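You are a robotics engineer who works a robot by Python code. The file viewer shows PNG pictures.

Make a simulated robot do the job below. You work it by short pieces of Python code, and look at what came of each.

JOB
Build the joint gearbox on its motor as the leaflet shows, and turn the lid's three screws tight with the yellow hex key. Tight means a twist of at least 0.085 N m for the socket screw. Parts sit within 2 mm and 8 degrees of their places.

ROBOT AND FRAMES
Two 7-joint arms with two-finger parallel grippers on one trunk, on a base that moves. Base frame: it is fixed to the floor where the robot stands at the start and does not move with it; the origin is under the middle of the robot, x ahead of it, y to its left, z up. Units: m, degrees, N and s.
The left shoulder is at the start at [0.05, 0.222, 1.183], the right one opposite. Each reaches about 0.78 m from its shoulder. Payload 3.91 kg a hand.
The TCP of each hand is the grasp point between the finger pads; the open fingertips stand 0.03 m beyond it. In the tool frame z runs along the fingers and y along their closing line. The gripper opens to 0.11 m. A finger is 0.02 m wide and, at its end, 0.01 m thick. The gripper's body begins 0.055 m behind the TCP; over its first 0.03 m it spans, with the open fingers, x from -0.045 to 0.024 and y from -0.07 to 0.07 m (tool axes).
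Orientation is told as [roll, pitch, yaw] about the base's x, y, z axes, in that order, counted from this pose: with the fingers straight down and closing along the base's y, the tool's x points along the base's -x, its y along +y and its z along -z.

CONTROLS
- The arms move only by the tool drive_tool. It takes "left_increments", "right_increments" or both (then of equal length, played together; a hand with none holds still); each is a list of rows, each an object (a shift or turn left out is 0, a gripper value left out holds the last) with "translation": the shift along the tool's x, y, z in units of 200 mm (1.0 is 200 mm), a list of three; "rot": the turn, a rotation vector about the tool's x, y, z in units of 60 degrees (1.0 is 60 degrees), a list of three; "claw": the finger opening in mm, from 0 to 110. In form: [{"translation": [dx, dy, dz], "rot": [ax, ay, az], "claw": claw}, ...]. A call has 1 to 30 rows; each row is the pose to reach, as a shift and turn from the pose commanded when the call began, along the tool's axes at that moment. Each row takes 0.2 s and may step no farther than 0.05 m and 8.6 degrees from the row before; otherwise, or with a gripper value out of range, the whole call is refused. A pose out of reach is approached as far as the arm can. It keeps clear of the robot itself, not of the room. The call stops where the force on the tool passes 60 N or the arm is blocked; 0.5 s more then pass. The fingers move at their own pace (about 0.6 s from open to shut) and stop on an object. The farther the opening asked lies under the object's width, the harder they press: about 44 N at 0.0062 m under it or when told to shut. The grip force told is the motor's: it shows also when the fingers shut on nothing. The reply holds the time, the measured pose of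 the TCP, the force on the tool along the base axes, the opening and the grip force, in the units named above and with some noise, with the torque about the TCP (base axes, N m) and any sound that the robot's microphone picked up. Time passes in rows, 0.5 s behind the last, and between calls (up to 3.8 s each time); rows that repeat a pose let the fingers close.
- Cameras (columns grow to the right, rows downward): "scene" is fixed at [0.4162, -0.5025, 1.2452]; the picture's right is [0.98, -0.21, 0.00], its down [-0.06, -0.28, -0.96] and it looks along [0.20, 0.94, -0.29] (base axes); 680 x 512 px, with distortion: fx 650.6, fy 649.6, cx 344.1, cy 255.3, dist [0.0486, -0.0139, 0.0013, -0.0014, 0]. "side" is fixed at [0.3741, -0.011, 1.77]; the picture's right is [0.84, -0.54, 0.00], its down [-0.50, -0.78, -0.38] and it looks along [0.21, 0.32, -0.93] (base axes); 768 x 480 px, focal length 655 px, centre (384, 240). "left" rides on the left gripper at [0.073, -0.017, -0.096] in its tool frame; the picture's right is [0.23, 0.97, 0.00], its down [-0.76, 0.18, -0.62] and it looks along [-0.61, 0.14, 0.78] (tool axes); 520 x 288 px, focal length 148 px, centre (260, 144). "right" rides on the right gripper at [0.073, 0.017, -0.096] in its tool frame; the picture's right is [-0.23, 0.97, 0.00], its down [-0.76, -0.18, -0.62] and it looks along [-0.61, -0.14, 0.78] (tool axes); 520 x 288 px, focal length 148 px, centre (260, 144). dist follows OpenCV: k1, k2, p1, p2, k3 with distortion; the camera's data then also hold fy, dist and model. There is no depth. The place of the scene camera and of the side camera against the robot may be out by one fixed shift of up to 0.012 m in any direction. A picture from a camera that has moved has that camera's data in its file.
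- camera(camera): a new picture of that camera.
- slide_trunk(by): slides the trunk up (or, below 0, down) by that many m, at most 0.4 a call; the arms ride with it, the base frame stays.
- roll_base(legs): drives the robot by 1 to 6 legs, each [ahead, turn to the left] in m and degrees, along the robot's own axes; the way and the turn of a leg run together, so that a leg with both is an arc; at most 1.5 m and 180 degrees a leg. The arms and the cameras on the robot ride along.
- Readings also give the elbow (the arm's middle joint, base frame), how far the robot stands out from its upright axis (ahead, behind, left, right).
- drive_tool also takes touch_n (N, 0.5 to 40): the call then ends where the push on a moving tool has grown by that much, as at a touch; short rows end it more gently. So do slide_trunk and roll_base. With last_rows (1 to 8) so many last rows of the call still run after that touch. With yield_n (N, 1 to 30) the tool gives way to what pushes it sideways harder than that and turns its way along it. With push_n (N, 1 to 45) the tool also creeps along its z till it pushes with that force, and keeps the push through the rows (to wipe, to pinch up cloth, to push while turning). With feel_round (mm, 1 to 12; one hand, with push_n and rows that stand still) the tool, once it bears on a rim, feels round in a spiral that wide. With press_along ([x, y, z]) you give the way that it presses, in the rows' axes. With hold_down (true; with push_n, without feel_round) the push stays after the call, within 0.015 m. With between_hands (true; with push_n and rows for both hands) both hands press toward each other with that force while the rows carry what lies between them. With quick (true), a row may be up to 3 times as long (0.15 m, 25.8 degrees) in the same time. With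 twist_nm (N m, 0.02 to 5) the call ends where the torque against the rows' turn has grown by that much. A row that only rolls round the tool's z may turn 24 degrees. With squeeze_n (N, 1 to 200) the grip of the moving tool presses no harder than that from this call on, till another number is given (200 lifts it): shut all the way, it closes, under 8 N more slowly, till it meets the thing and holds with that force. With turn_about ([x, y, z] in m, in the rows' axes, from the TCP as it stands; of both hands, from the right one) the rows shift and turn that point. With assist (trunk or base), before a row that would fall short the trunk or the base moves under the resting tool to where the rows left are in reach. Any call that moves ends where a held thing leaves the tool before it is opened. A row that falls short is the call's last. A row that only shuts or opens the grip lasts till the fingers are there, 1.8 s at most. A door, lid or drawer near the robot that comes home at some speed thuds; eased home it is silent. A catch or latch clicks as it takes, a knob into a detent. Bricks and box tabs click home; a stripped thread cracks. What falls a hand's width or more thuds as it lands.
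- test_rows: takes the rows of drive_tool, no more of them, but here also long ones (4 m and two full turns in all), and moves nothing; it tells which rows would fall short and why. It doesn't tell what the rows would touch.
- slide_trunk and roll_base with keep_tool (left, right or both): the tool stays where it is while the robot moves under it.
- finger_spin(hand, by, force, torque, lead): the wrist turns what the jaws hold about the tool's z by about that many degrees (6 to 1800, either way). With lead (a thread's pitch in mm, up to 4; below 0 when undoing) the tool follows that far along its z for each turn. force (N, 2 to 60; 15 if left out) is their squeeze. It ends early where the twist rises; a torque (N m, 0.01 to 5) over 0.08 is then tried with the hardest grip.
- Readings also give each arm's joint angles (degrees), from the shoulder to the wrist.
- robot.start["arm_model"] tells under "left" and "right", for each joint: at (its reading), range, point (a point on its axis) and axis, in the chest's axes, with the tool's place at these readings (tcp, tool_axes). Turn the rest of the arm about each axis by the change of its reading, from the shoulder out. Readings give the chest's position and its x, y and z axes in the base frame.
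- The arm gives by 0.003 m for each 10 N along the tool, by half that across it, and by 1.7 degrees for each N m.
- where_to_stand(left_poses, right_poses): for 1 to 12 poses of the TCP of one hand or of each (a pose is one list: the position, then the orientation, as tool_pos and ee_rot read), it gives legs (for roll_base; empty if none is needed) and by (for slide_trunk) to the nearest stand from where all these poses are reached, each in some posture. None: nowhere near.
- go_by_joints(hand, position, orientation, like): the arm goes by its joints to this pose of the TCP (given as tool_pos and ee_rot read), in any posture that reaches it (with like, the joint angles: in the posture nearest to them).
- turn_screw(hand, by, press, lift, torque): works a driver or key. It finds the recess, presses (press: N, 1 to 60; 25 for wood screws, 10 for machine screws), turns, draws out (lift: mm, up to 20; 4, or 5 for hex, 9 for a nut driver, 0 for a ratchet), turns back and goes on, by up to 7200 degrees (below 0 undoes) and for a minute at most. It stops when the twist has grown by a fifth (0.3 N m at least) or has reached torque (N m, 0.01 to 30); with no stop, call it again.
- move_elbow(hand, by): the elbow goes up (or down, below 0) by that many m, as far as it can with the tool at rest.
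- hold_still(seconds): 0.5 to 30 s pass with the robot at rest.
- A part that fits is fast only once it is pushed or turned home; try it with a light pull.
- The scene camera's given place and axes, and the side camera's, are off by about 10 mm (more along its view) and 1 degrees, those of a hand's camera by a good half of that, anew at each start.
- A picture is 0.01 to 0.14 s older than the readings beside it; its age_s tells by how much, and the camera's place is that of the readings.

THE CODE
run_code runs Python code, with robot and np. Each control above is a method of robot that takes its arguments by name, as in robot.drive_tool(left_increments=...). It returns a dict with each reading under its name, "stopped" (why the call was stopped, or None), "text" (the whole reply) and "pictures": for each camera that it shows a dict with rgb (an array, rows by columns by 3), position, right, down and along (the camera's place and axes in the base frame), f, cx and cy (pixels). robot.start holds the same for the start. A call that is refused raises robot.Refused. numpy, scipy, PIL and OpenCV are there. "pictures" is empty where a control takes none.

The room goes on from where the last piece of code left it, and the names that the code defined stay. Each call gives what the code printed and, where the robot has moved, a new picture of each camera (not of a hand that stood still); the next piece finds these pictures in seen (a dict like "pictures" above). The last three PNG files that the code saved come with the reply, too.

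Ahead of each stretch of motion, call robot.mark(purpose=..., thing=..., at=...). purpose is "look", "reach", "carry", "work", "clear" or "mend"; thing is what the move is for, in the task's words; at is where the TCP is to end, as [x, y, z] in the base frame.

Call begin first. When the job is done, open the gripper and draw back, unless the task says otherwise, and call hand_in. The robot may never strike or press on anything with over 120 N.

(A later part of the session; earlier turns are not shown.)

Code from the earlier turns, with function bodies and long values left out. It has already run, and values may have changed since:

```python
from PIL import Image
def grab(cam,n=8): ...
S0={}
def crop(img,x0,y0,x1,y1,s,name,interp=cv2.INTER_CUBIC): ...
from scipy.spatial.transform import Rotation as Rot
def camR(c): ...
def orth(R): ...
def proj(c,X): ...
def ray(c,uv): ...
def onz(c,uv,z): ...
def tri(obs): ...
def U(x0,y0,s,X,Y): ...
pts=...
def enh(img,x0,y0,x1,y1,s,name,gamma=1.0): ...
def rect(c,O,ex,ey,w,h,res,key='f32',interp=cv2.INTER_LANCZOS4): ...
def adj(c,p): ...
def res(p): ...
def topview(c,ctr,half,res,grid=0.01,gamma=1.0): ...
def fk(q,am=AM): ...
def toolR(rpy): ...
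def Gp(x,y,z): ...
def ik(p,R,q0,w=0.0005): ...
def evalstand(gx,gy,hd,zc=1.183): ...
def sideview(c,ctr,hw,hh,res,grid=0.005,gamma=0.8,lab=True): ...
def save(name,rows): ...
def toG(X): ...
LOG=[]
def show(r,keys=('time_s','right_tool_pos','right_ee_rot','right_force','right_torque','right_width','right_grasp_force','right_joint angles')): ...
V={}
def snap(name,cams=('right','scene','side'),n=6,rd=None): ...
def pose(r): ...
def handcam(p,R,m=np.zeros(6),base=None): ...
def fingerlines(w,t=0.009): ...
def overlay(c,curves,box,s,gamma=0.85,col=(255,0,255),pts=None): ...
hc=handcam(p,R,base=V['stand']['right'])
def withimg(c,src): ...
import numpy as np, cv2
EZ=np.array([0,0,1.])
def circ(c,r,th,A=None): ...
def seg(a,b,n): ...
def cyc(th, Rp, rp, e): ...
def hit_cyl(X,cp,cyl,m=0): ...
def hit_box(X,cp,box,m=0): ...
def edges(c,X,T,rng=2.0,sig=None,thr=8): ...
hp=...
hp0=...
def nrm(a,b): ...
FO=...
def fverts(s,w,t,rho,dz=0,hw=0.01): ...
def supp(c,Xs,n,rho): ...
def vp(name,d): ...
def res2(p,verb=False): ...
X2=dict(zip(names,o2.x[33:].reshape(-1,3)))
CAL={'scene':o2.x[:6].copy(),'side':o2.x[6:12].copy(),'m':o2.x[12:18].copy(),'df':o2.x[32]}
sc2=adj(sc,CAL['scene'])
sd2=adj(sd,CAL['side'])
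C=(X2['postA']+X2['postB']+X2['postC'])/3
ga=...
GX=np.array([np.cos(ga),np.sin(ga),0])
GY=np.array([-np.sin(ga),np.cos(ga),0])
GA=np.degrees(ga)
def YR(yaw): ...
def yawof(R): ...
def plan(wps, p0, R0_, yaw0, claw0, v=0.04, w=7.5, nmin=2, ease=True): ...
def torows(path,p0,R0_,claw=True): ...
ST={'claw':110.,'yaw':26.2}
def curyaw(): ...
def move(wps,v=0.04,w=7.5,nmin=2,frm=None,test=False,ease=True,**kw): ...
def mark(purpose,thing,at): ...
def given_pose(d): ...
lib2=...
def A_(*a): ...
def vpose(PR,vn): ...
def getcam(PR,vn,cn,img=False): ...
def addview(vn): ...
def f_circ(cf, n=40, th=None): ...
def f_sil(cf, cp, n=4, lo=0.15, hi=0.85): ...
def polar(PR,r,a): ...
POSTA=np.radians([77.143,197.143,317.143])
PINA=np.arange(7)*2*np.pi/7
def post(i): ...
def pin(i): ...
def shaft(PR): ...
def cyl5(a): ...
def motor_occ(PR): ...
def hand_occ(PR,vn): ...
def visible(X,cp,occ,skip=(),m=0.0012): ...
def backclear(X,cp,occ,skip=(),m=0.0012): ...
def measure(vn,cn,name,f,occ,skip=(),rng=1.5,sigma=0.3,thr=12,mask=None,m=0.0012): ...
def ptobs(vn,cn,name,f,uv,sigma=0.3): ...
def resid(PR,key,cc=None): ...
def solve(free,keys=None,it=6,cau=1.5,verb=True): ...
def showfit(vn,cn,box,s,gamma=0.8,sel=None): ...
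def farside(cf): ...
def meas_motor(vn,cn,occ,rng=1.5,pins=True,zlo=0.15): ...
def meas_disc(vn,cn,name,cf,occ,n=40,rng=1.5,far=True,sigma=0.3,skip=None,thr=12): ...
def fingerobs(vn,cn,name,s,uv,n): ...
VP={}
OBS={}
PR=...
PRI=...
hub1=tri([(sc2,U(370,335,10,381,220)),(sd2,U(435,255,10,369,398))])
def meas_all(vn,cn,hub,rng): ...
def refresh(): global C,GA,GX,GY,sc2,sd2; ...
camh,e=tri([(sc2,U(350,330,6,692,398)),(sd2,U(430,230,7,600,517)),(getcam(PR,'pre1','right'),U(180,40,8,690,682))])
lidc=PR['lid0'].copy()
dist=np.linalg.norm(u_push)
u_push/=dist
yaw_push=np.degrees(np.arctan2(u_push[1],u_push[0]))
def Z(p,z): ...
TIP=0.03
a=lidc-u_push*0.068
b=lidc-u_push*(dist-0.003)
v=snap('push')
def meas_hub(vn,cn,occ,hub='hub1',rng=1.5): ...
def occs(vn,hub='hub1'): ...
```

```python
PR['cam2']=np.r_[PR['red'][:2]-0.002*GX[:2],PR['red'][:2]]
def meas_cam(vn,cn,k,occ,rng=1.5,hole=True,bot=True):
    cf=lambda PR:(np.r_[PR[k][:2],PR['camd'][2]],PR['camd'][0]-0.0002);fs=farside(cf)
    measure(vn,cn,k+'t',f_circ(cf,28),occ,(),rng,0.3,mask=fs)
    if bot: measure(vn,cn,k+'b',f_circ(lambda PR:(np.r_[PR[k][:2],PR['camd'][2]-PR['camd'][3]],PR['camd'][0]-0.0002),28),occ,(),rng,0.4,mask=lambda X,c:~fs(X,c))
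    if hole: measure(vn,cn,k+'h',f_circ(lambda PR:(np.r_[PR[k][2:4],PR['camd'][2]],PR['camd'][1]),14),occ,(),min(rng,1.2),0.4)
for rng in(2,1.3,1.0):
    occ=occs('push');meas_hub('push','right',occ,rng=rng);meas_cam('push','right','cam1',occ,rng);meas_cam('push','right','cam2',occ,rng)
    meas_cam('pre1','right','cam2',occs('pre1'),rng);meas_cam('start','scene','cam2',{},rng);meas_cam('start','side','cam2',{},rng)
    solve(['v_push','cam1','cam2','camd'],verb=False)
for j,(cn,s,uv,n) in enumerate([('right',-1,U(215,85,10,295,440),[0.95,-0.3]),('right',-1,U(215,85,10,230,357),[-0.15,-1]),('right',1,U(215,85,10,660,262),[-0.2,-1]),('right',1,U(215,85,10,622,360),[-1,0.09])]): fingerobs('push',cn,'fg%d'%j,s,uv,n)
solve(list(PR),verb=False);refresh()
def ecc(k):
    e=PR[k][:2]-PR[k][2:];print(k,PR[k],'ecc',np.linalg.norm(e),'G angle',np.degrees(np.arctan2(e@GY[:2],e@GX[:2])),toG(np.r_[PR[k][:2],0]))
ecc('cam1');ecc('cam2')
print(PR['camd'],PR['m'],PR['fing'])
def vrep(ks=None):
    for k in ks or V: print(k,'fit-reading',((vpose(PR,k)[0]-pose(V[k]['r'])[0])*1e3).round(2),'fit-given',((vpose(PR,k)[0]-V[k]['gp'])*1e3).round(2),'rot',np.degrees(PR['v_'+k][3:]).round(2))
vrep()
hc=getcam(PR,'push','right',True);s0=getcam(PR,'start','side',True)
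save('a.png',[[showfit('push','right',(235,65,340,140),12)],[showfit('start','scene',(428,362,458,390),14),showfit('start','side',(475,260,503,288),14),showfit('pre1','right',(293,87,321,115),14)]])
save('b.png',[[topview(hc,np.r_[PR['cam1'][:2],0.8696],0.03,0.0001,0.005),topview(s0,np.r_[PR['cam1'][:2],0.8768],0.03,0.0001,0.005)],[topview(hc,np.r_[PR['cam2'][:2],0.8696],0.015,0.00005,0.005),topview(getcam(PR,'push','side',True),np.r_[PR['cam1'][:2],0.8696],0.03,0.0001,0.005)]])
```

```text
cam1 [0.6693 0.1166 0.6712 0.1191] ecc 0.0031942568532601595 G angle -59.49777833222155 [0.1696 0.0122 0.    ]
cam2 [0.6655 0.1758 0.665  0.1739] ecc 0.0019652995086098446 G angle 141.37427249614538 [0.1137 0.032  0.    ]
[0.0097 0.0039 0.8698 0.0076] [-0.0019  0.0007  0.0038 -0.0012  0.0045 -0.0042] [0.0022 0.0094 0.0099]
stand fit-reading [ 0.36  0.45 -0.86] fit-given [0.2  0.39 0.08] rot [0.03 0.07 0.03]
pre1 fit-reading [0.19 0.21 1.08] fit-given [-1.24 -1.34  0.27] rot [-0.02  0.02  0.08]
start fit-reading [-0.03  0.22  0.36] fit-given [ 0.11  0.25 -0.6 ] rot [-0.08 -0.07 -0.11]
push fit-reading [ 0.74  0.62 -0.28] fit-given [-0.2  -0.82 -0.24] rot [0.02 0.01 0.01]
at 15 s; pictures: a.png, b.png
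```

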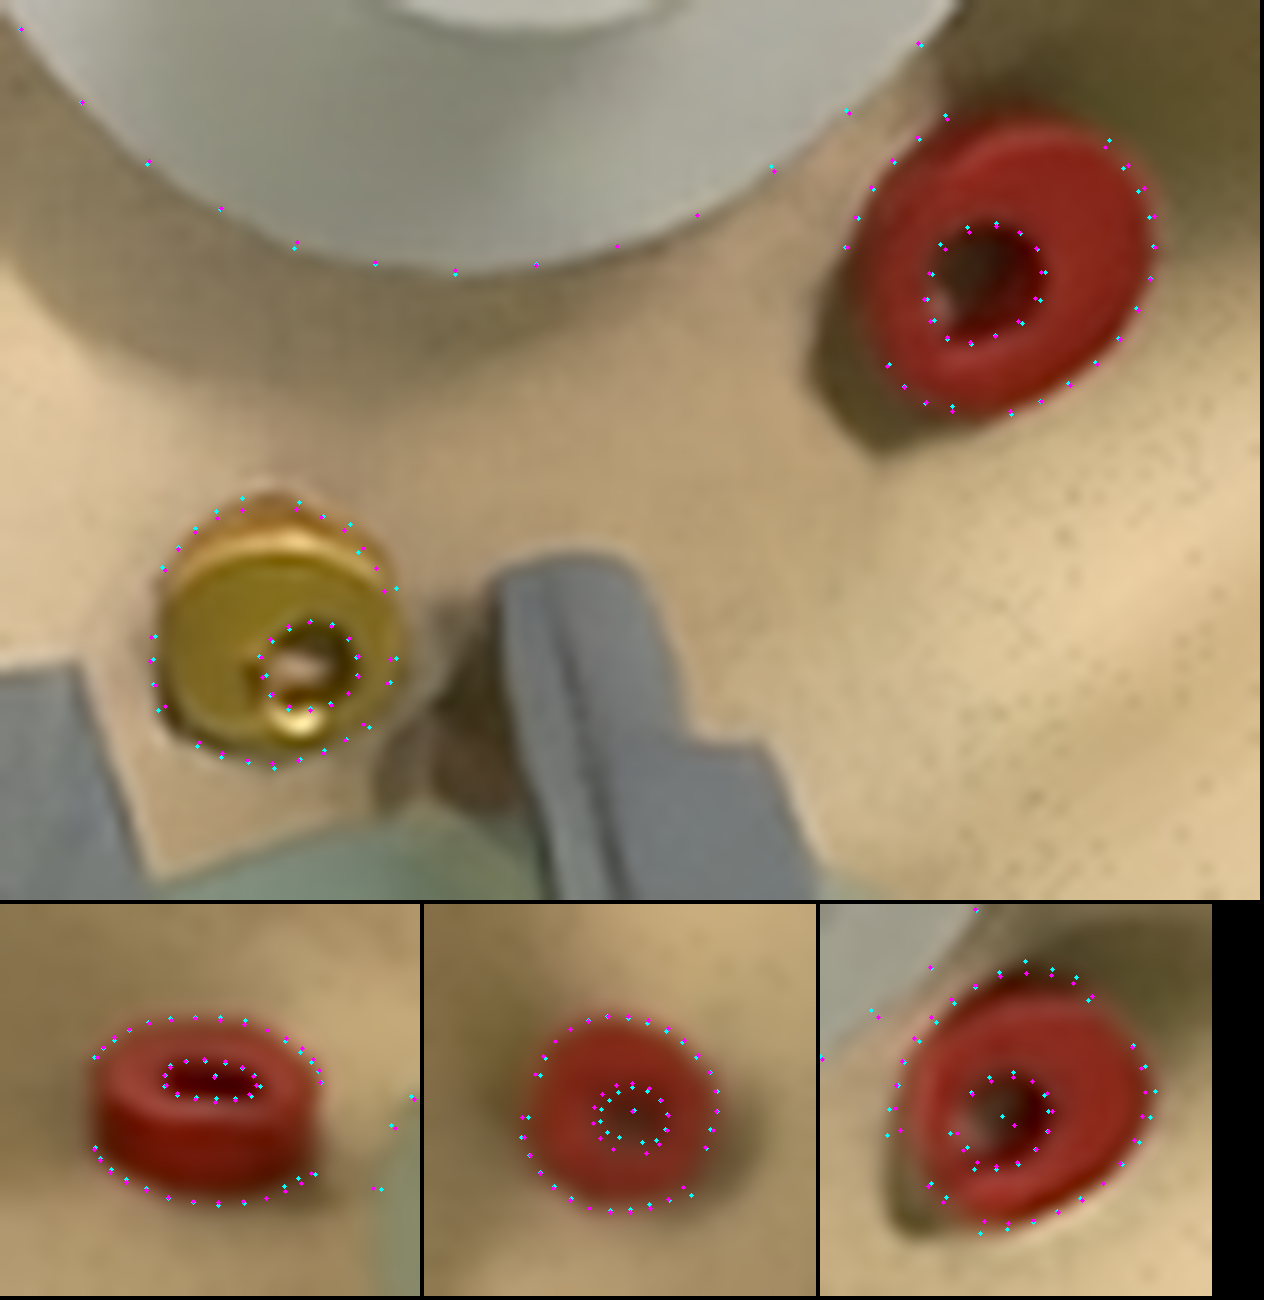

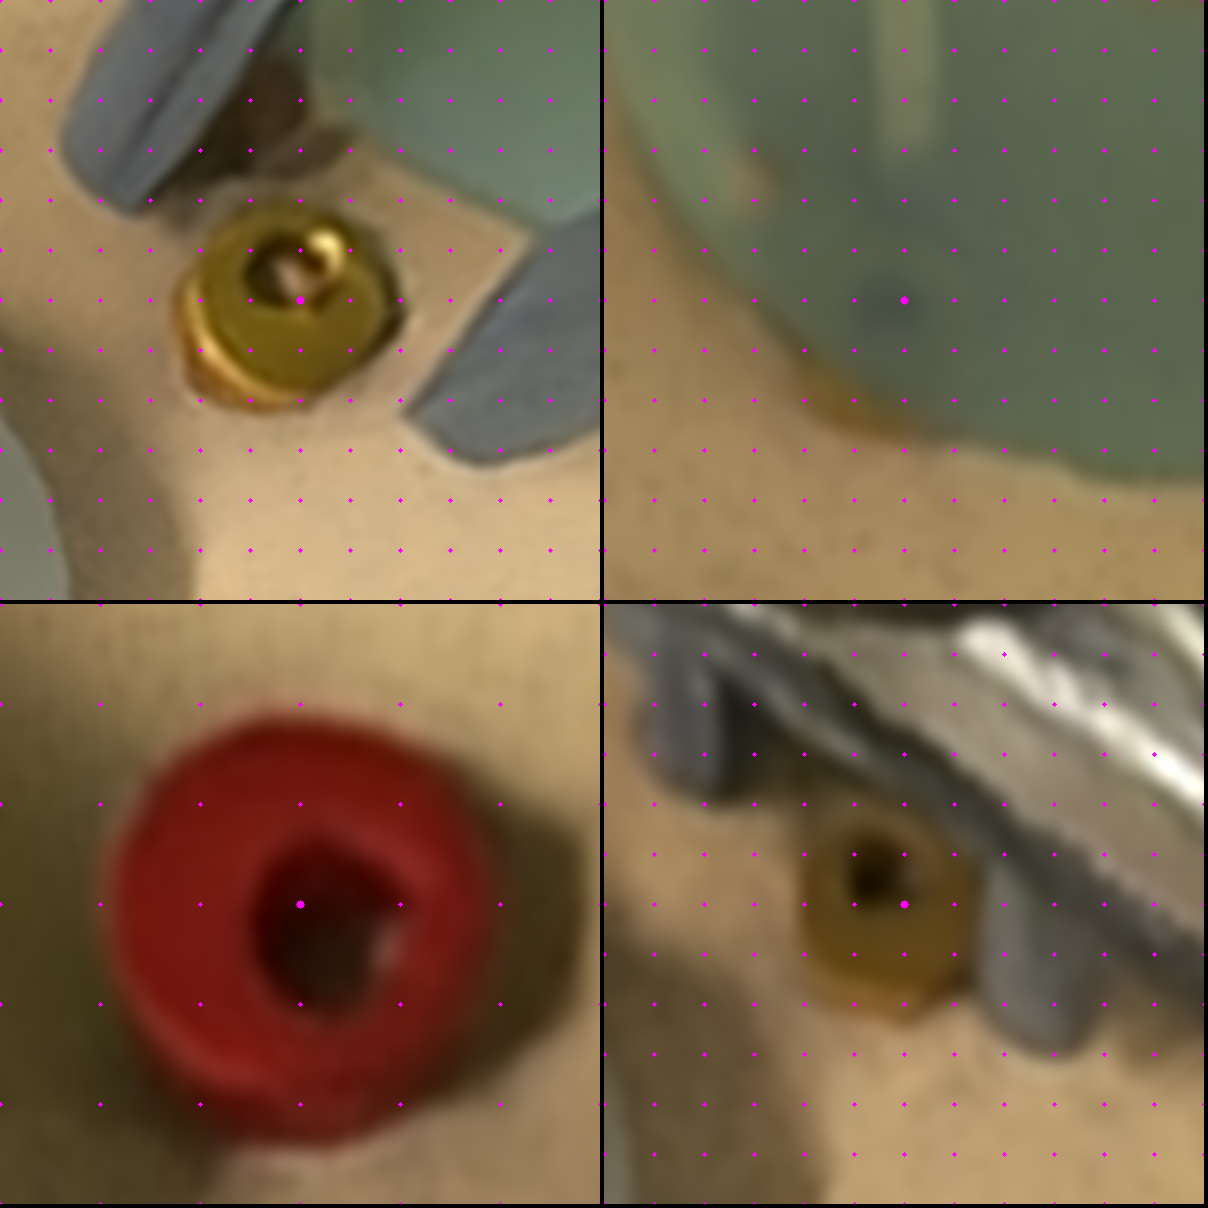

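```python
def stretch(im,lo=None,hi=None):
    im=im.astype(np.float32);lo=np.percentile(im,1) if lo is None else lo;hi=np.percentile(im,99) if hi is None else hi
    return np.clip((im-lo)/(hi-lo)*255,0,255).astype(np.uint8)
def around(vn,cn,X,h,s,curves=(),gamma=0.9):
    c=getcam(PR,vn,cn,True);u=proj(c,X)[0];return overlay(c,curves,(u[0]-h,u[1]-h,u[0]+h,u[1]+h),s,gamma)
ms=np.r_[PR['motor'][:2],0.938]
save('a.png',[[stretch(around(vn,'scene',ms,15,14)) for vn in('start','stand','push')],[stretch(around(vn,'side',ms,10,21)) for vn in('start','stand','push')],[stretch(around(vn,'right',ms,10,21)) for vn in('start','stand')]])
```

```text
at 15 s; pictures: a.png
```

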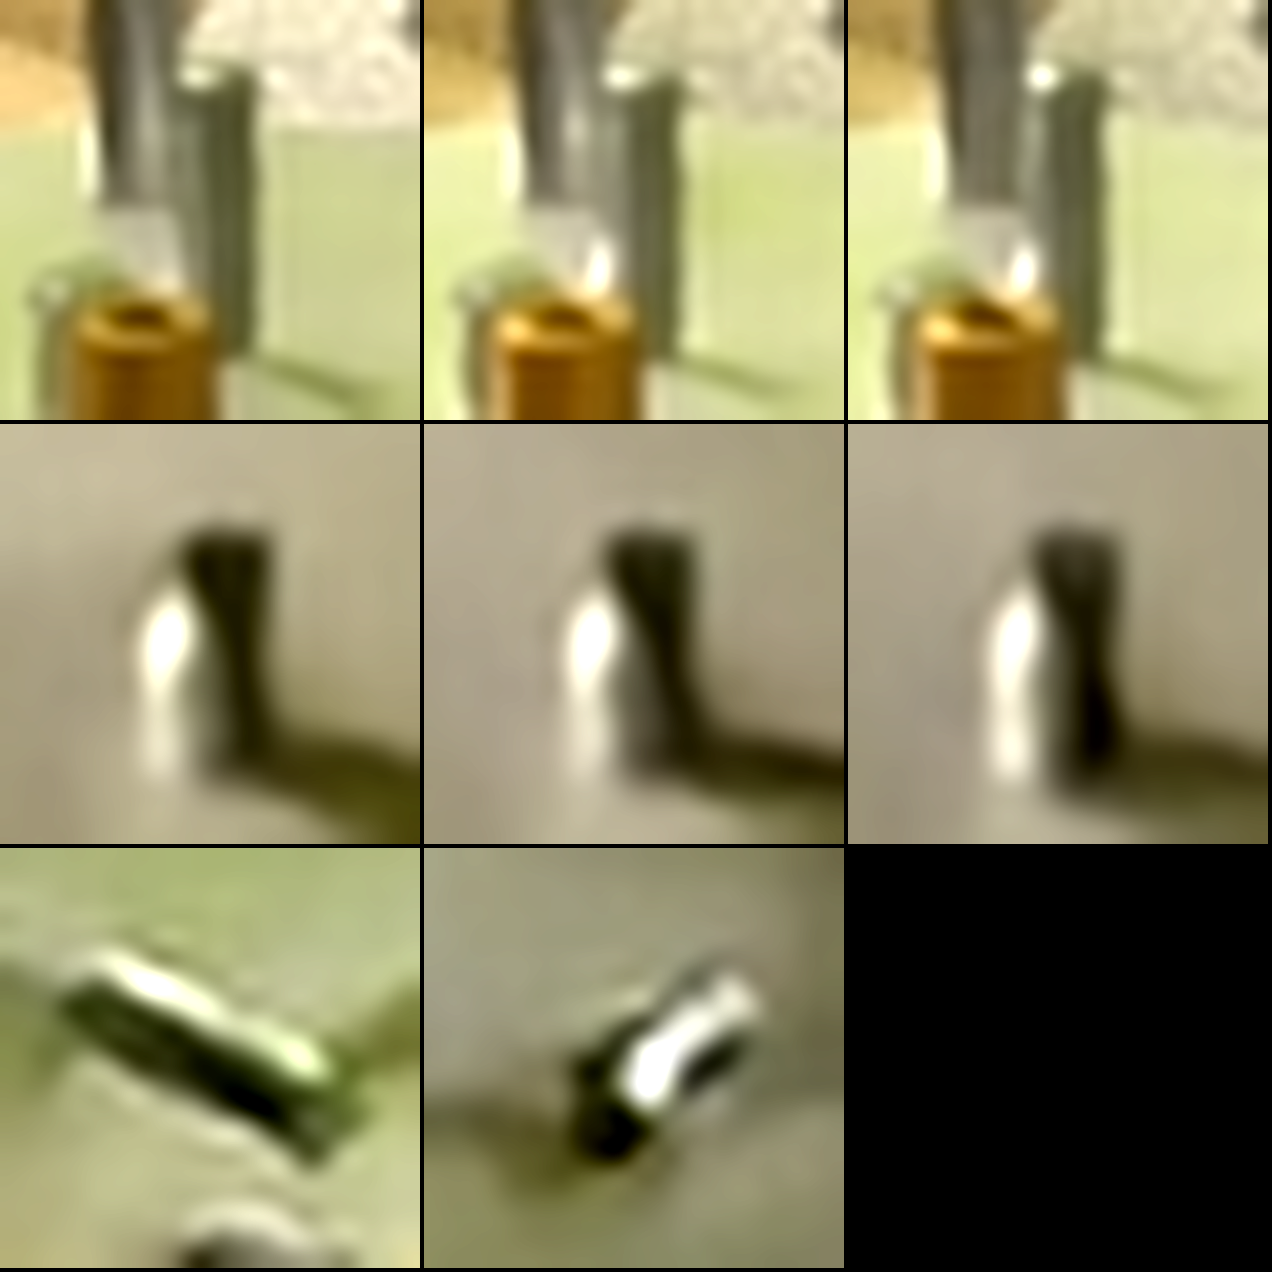

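```python
ZB=0.8612
p,R=vpose(PR,'push');g=Z(PR['cam1'][:2],ZB+0.0015+TIP)-u_push*0.0025
mark('reach','brass cam',g)
r=move([(Z(g,0.9005),yaw_push),(g,yaw_push)],v=0.005,frm=(p,R))
def grip(claw,n=1,**kw):
    r=robot.drive_tool(right_increments=[{'claw':float(claw)}]*n,**kw);LOG.append(r);ST['claw']=claw;show(r);return r
r=grip(8)
print(g)
v=snap('g1');addview('g1');print(V['g1']['gp'])
save('a.png',[[around('g1','right',g-[0,0,0.025],35,14)]])
```

```text
None | time_s=16.1 tool_pos=[0.6669, 0.1177, 0.8919] ee_rot=[-0.1, 0.1, -13.9] force=[-0.1, -0.8, 0.5] torque=[-0.01, 0.04, -0.01] width=0.0308 grasp_force=0.1 joint angles=[79.3, 61.5, -95.9, 98.6, -97.4, 75.8, -101.7]
    ["right joints allow a turn about the tool's z of: [270.0, -70.0]"]
None | time_s=16.7 tool_pos=[0.667, 0.1178, 0.8918] ee_rot=[-0.1, 0.1, -13.9] force=[0.6, 0.3, 0.0] torque=[-0.01, 0.03, 0.03] width=0.0183 grasp_force=43.6 joint angles=[79.3, 61.5, -95.9, 98.6, -97.4, 75.7, -101.8]
    ["right joints allow a turn about the tool's z of: [270.0, -70.0]"]
[0.6668 0.1171 0.8927]
[0.6667 0.1172 0.8928]
at 17 s; pictures: scene, right, side, a.png
```

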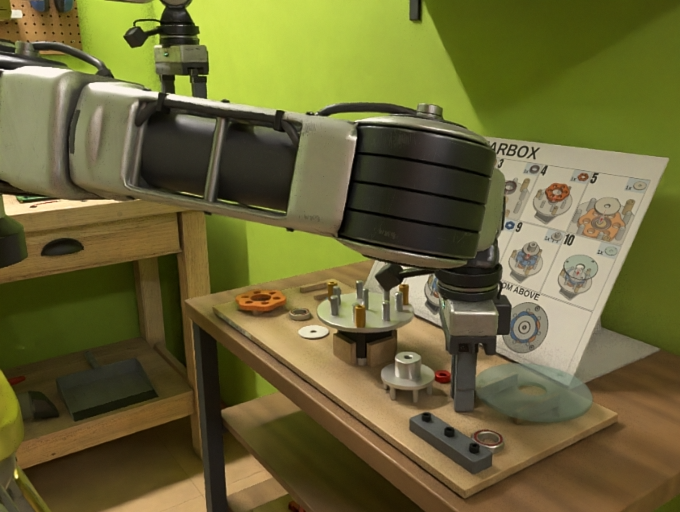

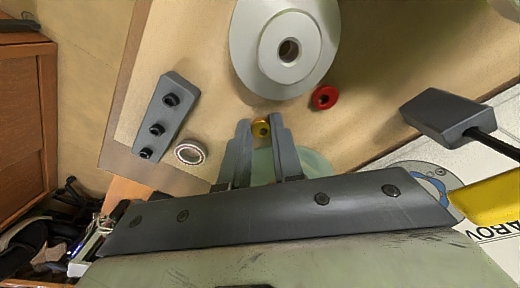

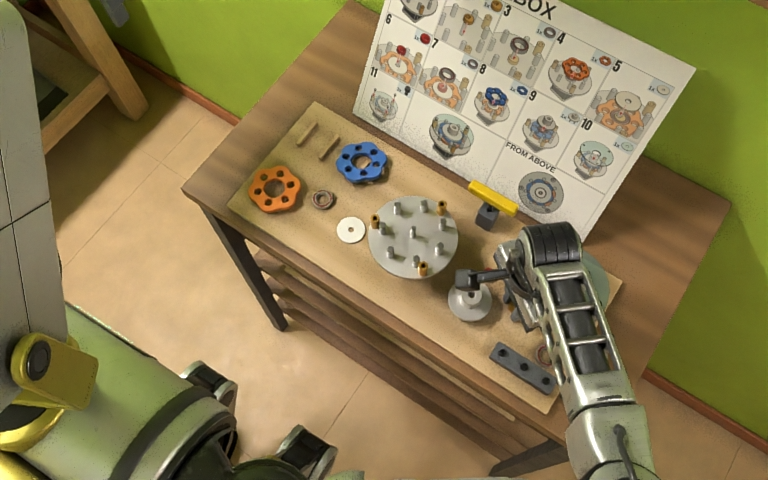

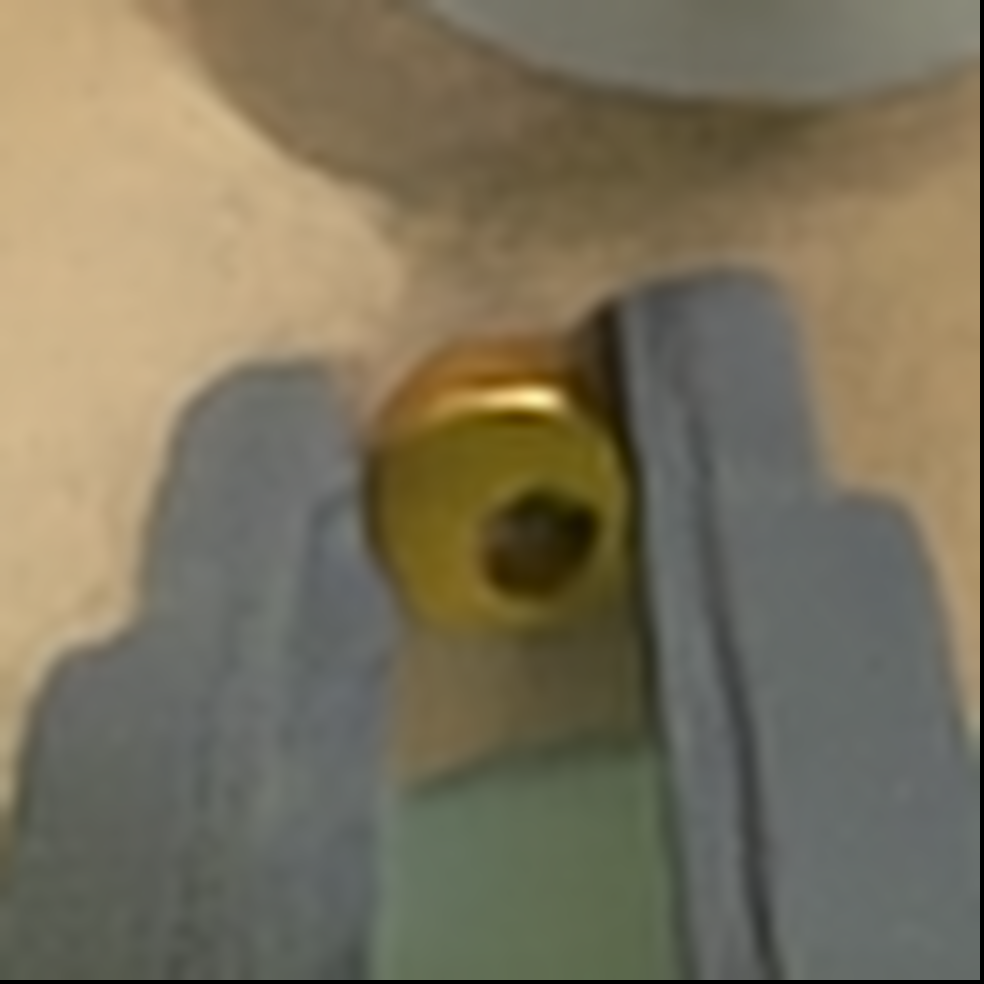

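```python
def totool(vn,X): p,R=vpose(PR,vn);return R.T@(np.array(X)-p)
def inhand(vn,loc,r):
    def cf(PR):
        p,R=vpose(PR,vn);return p+R@np.array(loc(PR)),r(PR),R
    return cf
def meas_heldcam(vn,cn,k,rng=1.3,occ=None):
    occ=hand_occ(PR,vn) if occ is None else occ
    occ={a:b for a,b in occ.items()}
    top=inhand(vn,lambda PR:PR[k][:3],lambda PR:PR['camd'][0]-0.0002);fs=farside(top)
    bot=inhand(vn,lambda PR:PR[k][:3]+[0,0,PR['camd'][3]],lambda PR:PR['camd'][0]-0.0002)
    hole=inhand(vn,lambda PR:np.r_[PR[k][3:5],PR[k][2]],lambda PR:PR['camd'][1])
    measure(vn,cn,k+'t',f_circ(top,32),occ,(),rng,0.3,8,mask=fs,m=0.0004)
    measure(vn,cn,k+'b',f_circ(bot,32),occ,(),rng,0.35,8,mask=lambda X,c:~fs(X,c),m=0.0004)
    if cn!='scene': measure(vn,cn,k+'h',f_circ(hole,16),occ,(),rng,0.3,8,m=0.0004)
for rng in(2,1.3,1.0):
    occ=occs('g1');meas_hub('g1','right',occ,rng=rng);meas_cam('g1','right','cam2',occ,rng);solve(['v_g1'],verb=False)
a=totool('g1',np.r_[PR['cam1'][:2],PR['camd'][2]]);b=totool('g1',np.r_[PR['cam1'][2:],PR['camd'][2]]);print(a,b)
PR['hc1']=np.r_[a[0],0,a[2],b[0],b[1]-a[1]];PRI['hc1']=(PR['hc1'].copy(),A_(.002,.0005,.0003,.002,.002))
for rng in(1.5,1.0): meas_heldcam('g1','right','hc1',rng);solve(['hc1'],verb=rng==1)
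def heldecc(k,vn):
    e=PR[k][:2]-PR[k][3:5];ew=vpose(PR,vn)[1]@np.r_[e,0];ang=np.degrees(np.arctan2(ew@GY,ew@GX));print('ecc',np.linalg.norm(e),'G angle',ang);return ang
heldecc('hc1','g1');ecc('cam1');vrep(['g1'])
hc=getcam(PR,'g1','right',True);p,R=vpose(PR,'g1')
save('a.png',[[showfit('g1','right',(245,112,279,146),20)],[topview(hc,p+R@PR['hc1'][:3],0.015,0.00005,0.005),topview(hc,np.r_[PR['cam2'][:2],0.8696],0.015,0.00005,0.005)]])
```

```text
[-0.0022  0.0003  0.0232] [-0.0035  0.0032  0.0232]
n 37 mad 0.48
   hc1 [-0.0015 -0.0002  0.0232 -0.0038  0.0014] +- [0.22 0.17 0.29 0.24 0.14]
ecc 0.0028212680937527296 G angle -91.99924861193068
cam1 [0.6693 0.1166 0.6712 0.1191] ecc 0.0031942568532601595 G angle -59.49777833222155 [0.1696 0.0122 0.    ]
g1 fit-reading [ 0.1  -1.02  1.18] fit-given [ 0.38 -0.42  0.14] rot [-0.    0.01  0.04]
at 17 s; pictures: a.png
```

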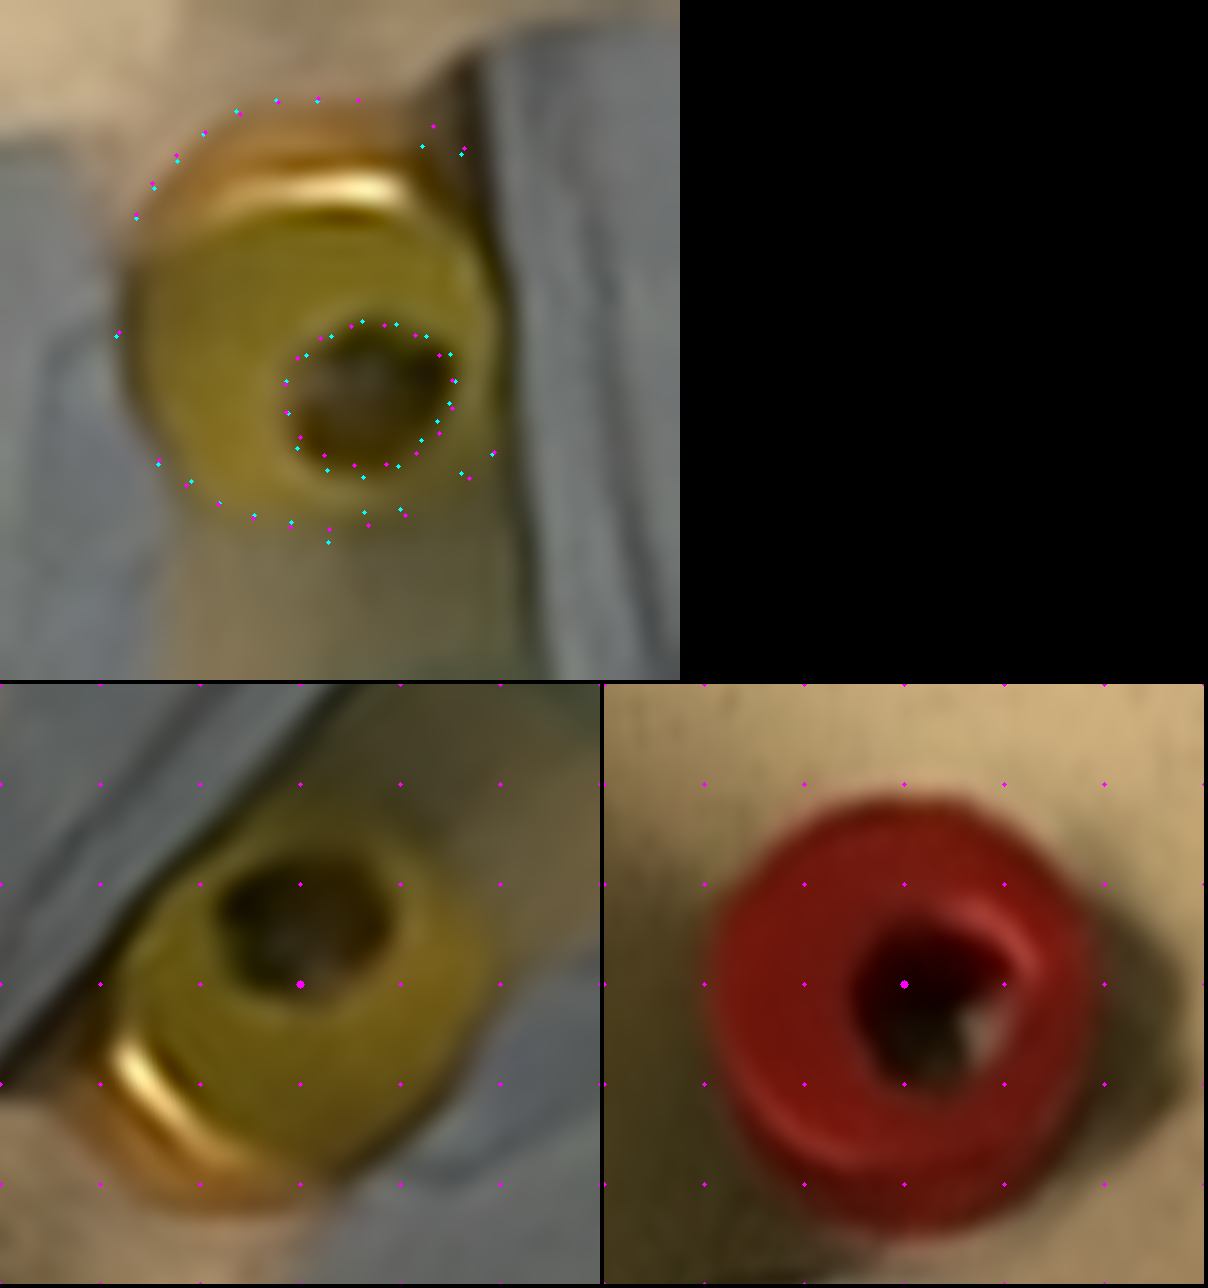

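```python
def over(Xw,loc,yaw,z):
    q=np.array([Xw[0],Xw[1],0])-YR(yaw)@np.array([loc[0],loc[1],0]);q[2]=z;return q
p,R=vpose(PR,'g1');hl=np.array([-0.0035,0.0016])
t=over(PR['motor'],hl,66,0.9505+0.006+0.0316)
mark('carry','brass cam',t)
r=move([(Z(p-u_push*0.002,0.925),-13),(Z(0.62*p+0.38*t,0.992),20),(Z(0.12*p+0.88*t,1.0),55),(t,66)],v=0.03,frm=(p,R))
print(t)
v=snap('c1');addview('c1');print(V['c1']['gp'])
save('a.png',[[around('c1','right',np.r_[PR['motor'][:2],0.94],70,8)]]);save('b.png',[[around('c1','scene',np.r_[PR['motor'][:2],0.95],40,12)]])
```

```text
None | time_s=20.4 tool_pos=[0.5911, 0.2651, 0.9886] ee_rot=[-0.2, -0.2, 66.2] force=[0.8, 0.2, -0.7] torque=[-0.01, -0.01, 0.02] width=0.0182 grasp_force=44.0 joint angles=[89.5, 40.4, -91.7, 104.4, -91.2, 88.0, -156.0]
    ["right joints allow a turn about the tool's z of: [320.0, -10.0]"]
[0.5915 0.2639 0.9881]
[0.5895 0.2654 0.9872]
at 20 s; pictures: scene, right, side, a.png, b.png
```

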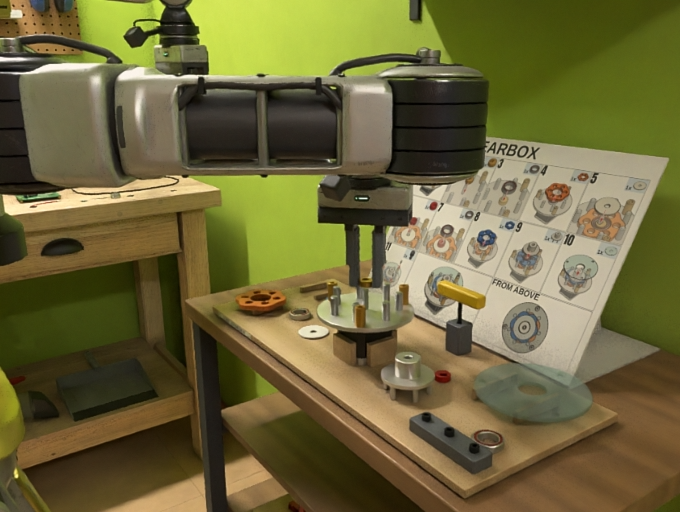

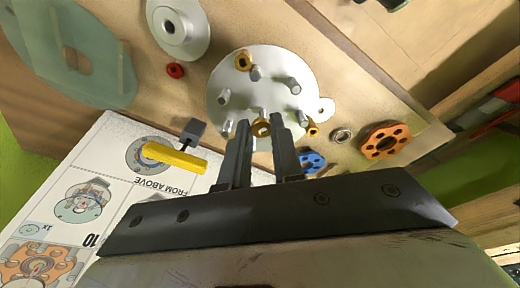

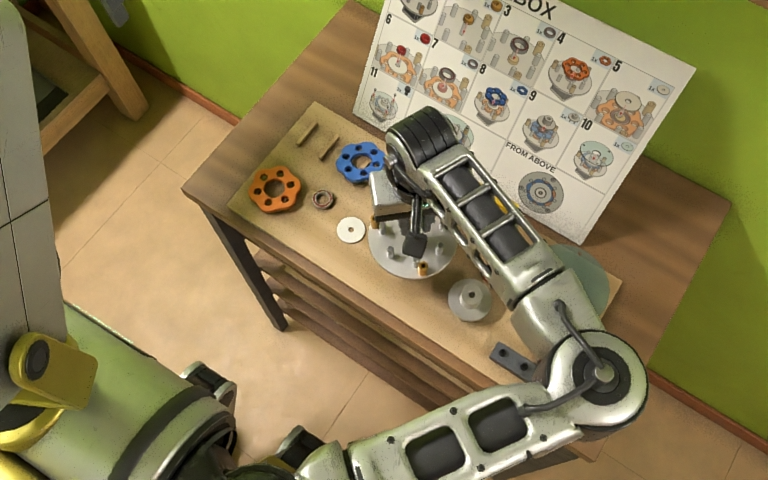

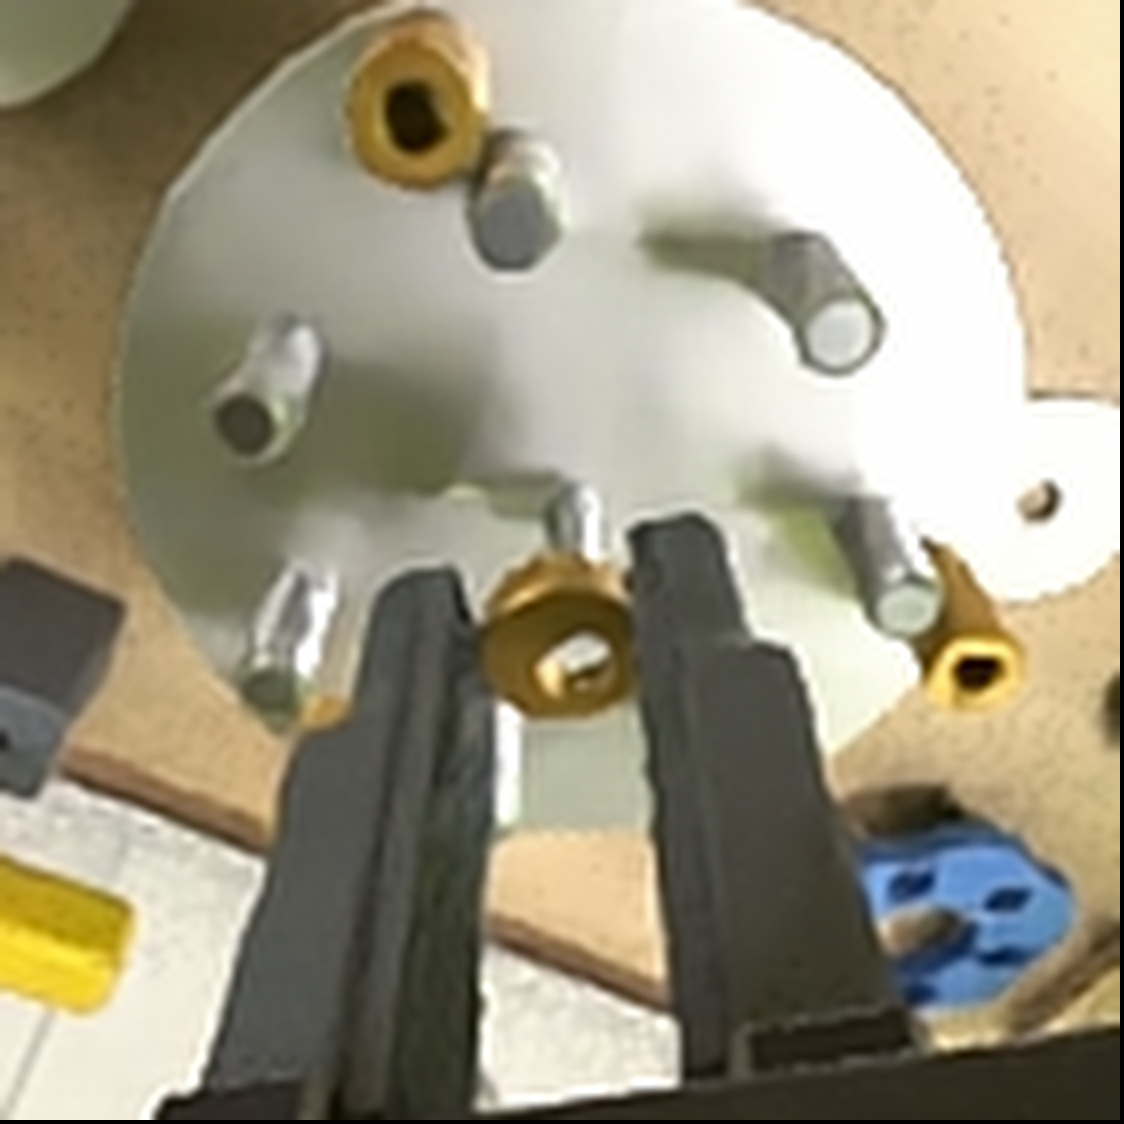

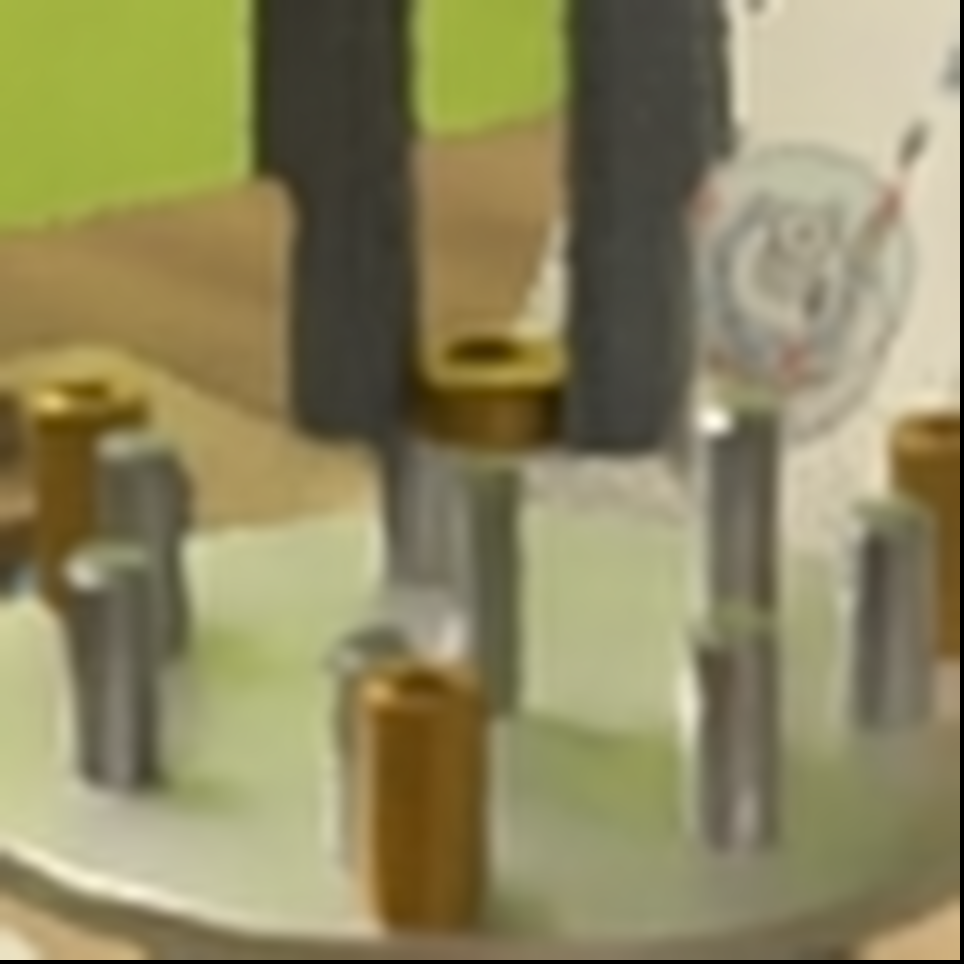

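```python
def meas_pintops(vn,cn,occ,rng=1.5):
    for i in range(7):
        ct=lambda PR,i=i:(np.r_[pin(i)(PR)[0],PR['pin'][2]-0.0008],PR['pin'][1]-0.0002)
        measure(vn,cn,'pin%dt'%i,f_circ(ct,14),occ,('pin%d'%i,),rng,0.45,mask=farside(ct))
def meas_fing(vn,cn,rng=1.5,occ={},zr=(0.008,0.02),ends=False):
    # silhouette edges of the finger ends
    c=getcam(PR,vn,cn);p,R=vpose(PR,vn);cl=R.T@(c['position']-p);w=V[vn]['r']['right_width'];ho=hand_occ(PR,vn);rho=0.0012
    for s in(-1,1):
        vs=fverts(s,w+PR['fing'][0],PR['fing'][1],rho,0,PR['fing'][2])[:,:2];d=vs.mean(0)-cl[:2];d/=np.linalg.norm(d);nn=np.array([-d[1],d[0]])
        for sd_ in(-1,1):
            q=vs-cl[:2];i=np.argmax(sd_*(q@nn)/(q@d));dd=q[i]/np.linalg.norm(q[i]);n2=sd_*np.array([-dd[1],dd[0]])
            def f(PR,s=s,i=i,n2=n2):
                F=PR['fing'];xy=fverts(s,w+F[0],F[1],rho,0,F[2])[i,:2]+rho*n2;p,R=vpose(PR,vn);X,T=seg([*xy,zr[0]],[*xy,zr[1]],4);return p+X@R.T,T@R.T
            o=dict(occ);o.update({k:b for k,b in ho.items() if k in('f%d'%-s,'F%d'%-s,'body')})
            measure(vn,cn,'fs%d%d'%(s,sd_),f,o,(),rng,0.35,15,m=0.0005)
def locate(vn,cams=('right',),hub='hub1',extra=None,rngs=(2.5,1.5,1.0),fing=('scene',),zlo=0.15):
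    for rng in rngs:
        occ=occs(vn,hub)
        if extra: occ.update(extra(PR))
        for cn in cams:
            meas_motor(vn,cn,occ,rng,zlo=zlo);meas_pintops(vn,cn,occ,rng)
            if hub: meas_hub(vn,cn,occ,hub,rng)
        for cn in fing: meas_fing(vn,cn,rng,motor_occ(PR))
        solve(['v_'+vn],verb=False)
def heldocc(vn,k,r,h):
    def f(PR):
        p,R=vpose(PR,vn);c=p+R@PR[k][:3];return {'held':(c[0],c[1],r,c[2]-h,c[2])}
    return f
locate('c1',extra=heldocc('c1','hc1',0.01,0.008))
PRI['hc1']=(PR['hc1'].copy(),A_(.002,.0005,.0005,.002,.002))
for rng in(1.5,1.0):
    meas_heldcam('c1','right','hc1',rng);OBS.pop(('c1','right','hc1h'),None);meas_heldcam('c1','scene','hc1',rng);solve(['hc1'],verb=False)
solve(list(PR),verb=False);refresh()
for k in('m','df','fing','motor','plate','post','pin','camd','hc1'): print(k,PR[k])
vrep();heldecc('hc1','c1')
p,R=vpose(PR,'c1');print('hole - shaft',(p+R@np.r_[PR['hc1'][3:],PR['hc1'][2]]-np.r_[PR['motor'][:2],PR['shaft'][1]])*1e3)
save('a.png',[[showfit('c1','right',(200,35,340,160),9)]])
hc=getcam(PR,'c1','right',True);s_=getcam(PR,'c1','scene',True);ct=p+R@PR['hc1'][:3]
hole=circ(p+R@np.r_[PR['hc1'][3:],PR['hc1'][2]],PR['camd'][1],np.linspace(0,2*np.pi,40))[0];body=circ(ct,PR['camd'][0],np.linspace(0,2*np.pi,40))[0]
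save('b.png',[[around('c1','right',ct,15,20,[hole,body]),around('c1','scene',ct,15,20,[hole,body])],[topview(hc,ct,0.015,0.00005,0.005),topview(s_,ct,0.015,0.00005,0.005)]])
```

```text
m [-0.0019  0.0006  0.0039 -0.0009  0.0043 -0.005 ]
df [0.0007]
fing [0.0019 0.01   0.0099]
motor [ 0.5912  0.2677 -1.1666]
plate [0.924  0.0626 0.0057]
post [0.0548 0.0064 0.9484 0.0029]
pin [0.0428 0.0048 0.9475]
camd [0.0097 0.004  0.8697 0.0071]
hc1 [-0.0014 -0.0001  0.0235 -0.004   0.0013]
stand fit-reading [-0.13  0.42 -0.82] fit-given [-0.29  0.36  0.12] rot [0.03 0.08 0.03]
pre1 fit-reading [0.06 0.42 1.11] fit-given [-1.38 -1.12  0.29] rot [-0.02  0.03  0.08]
start fit-reading [-0.05  0.27  0.34] fit-given [ 0.09  0.3  -0.62] rot [-0.06 -0.07 -0.1 ]
push fit-reading [ 0.57  0.85 -0.26] fit-given [-0.37 -0.59 -0.22] rot [ 0.02  0.01 -0.  ]
g1 fit-reading [-0.07 -0.8   1.22] fit-given [ 0.22 -0.2   0.17] rot [-0.    0.01  0.02]
c1 fit-reading [-0.09  0.21 -1.47] fit-given [ 1.55 -0.14 -0.1 ] rot [-0.01 -0.06 -0.03]
ecc 0.0029388591813430155 G angle -18.053908308009703
hole - shaft [ 0.4297  1.8491 13.15  ]
at 20 s; pictures: a.png, b.png
```

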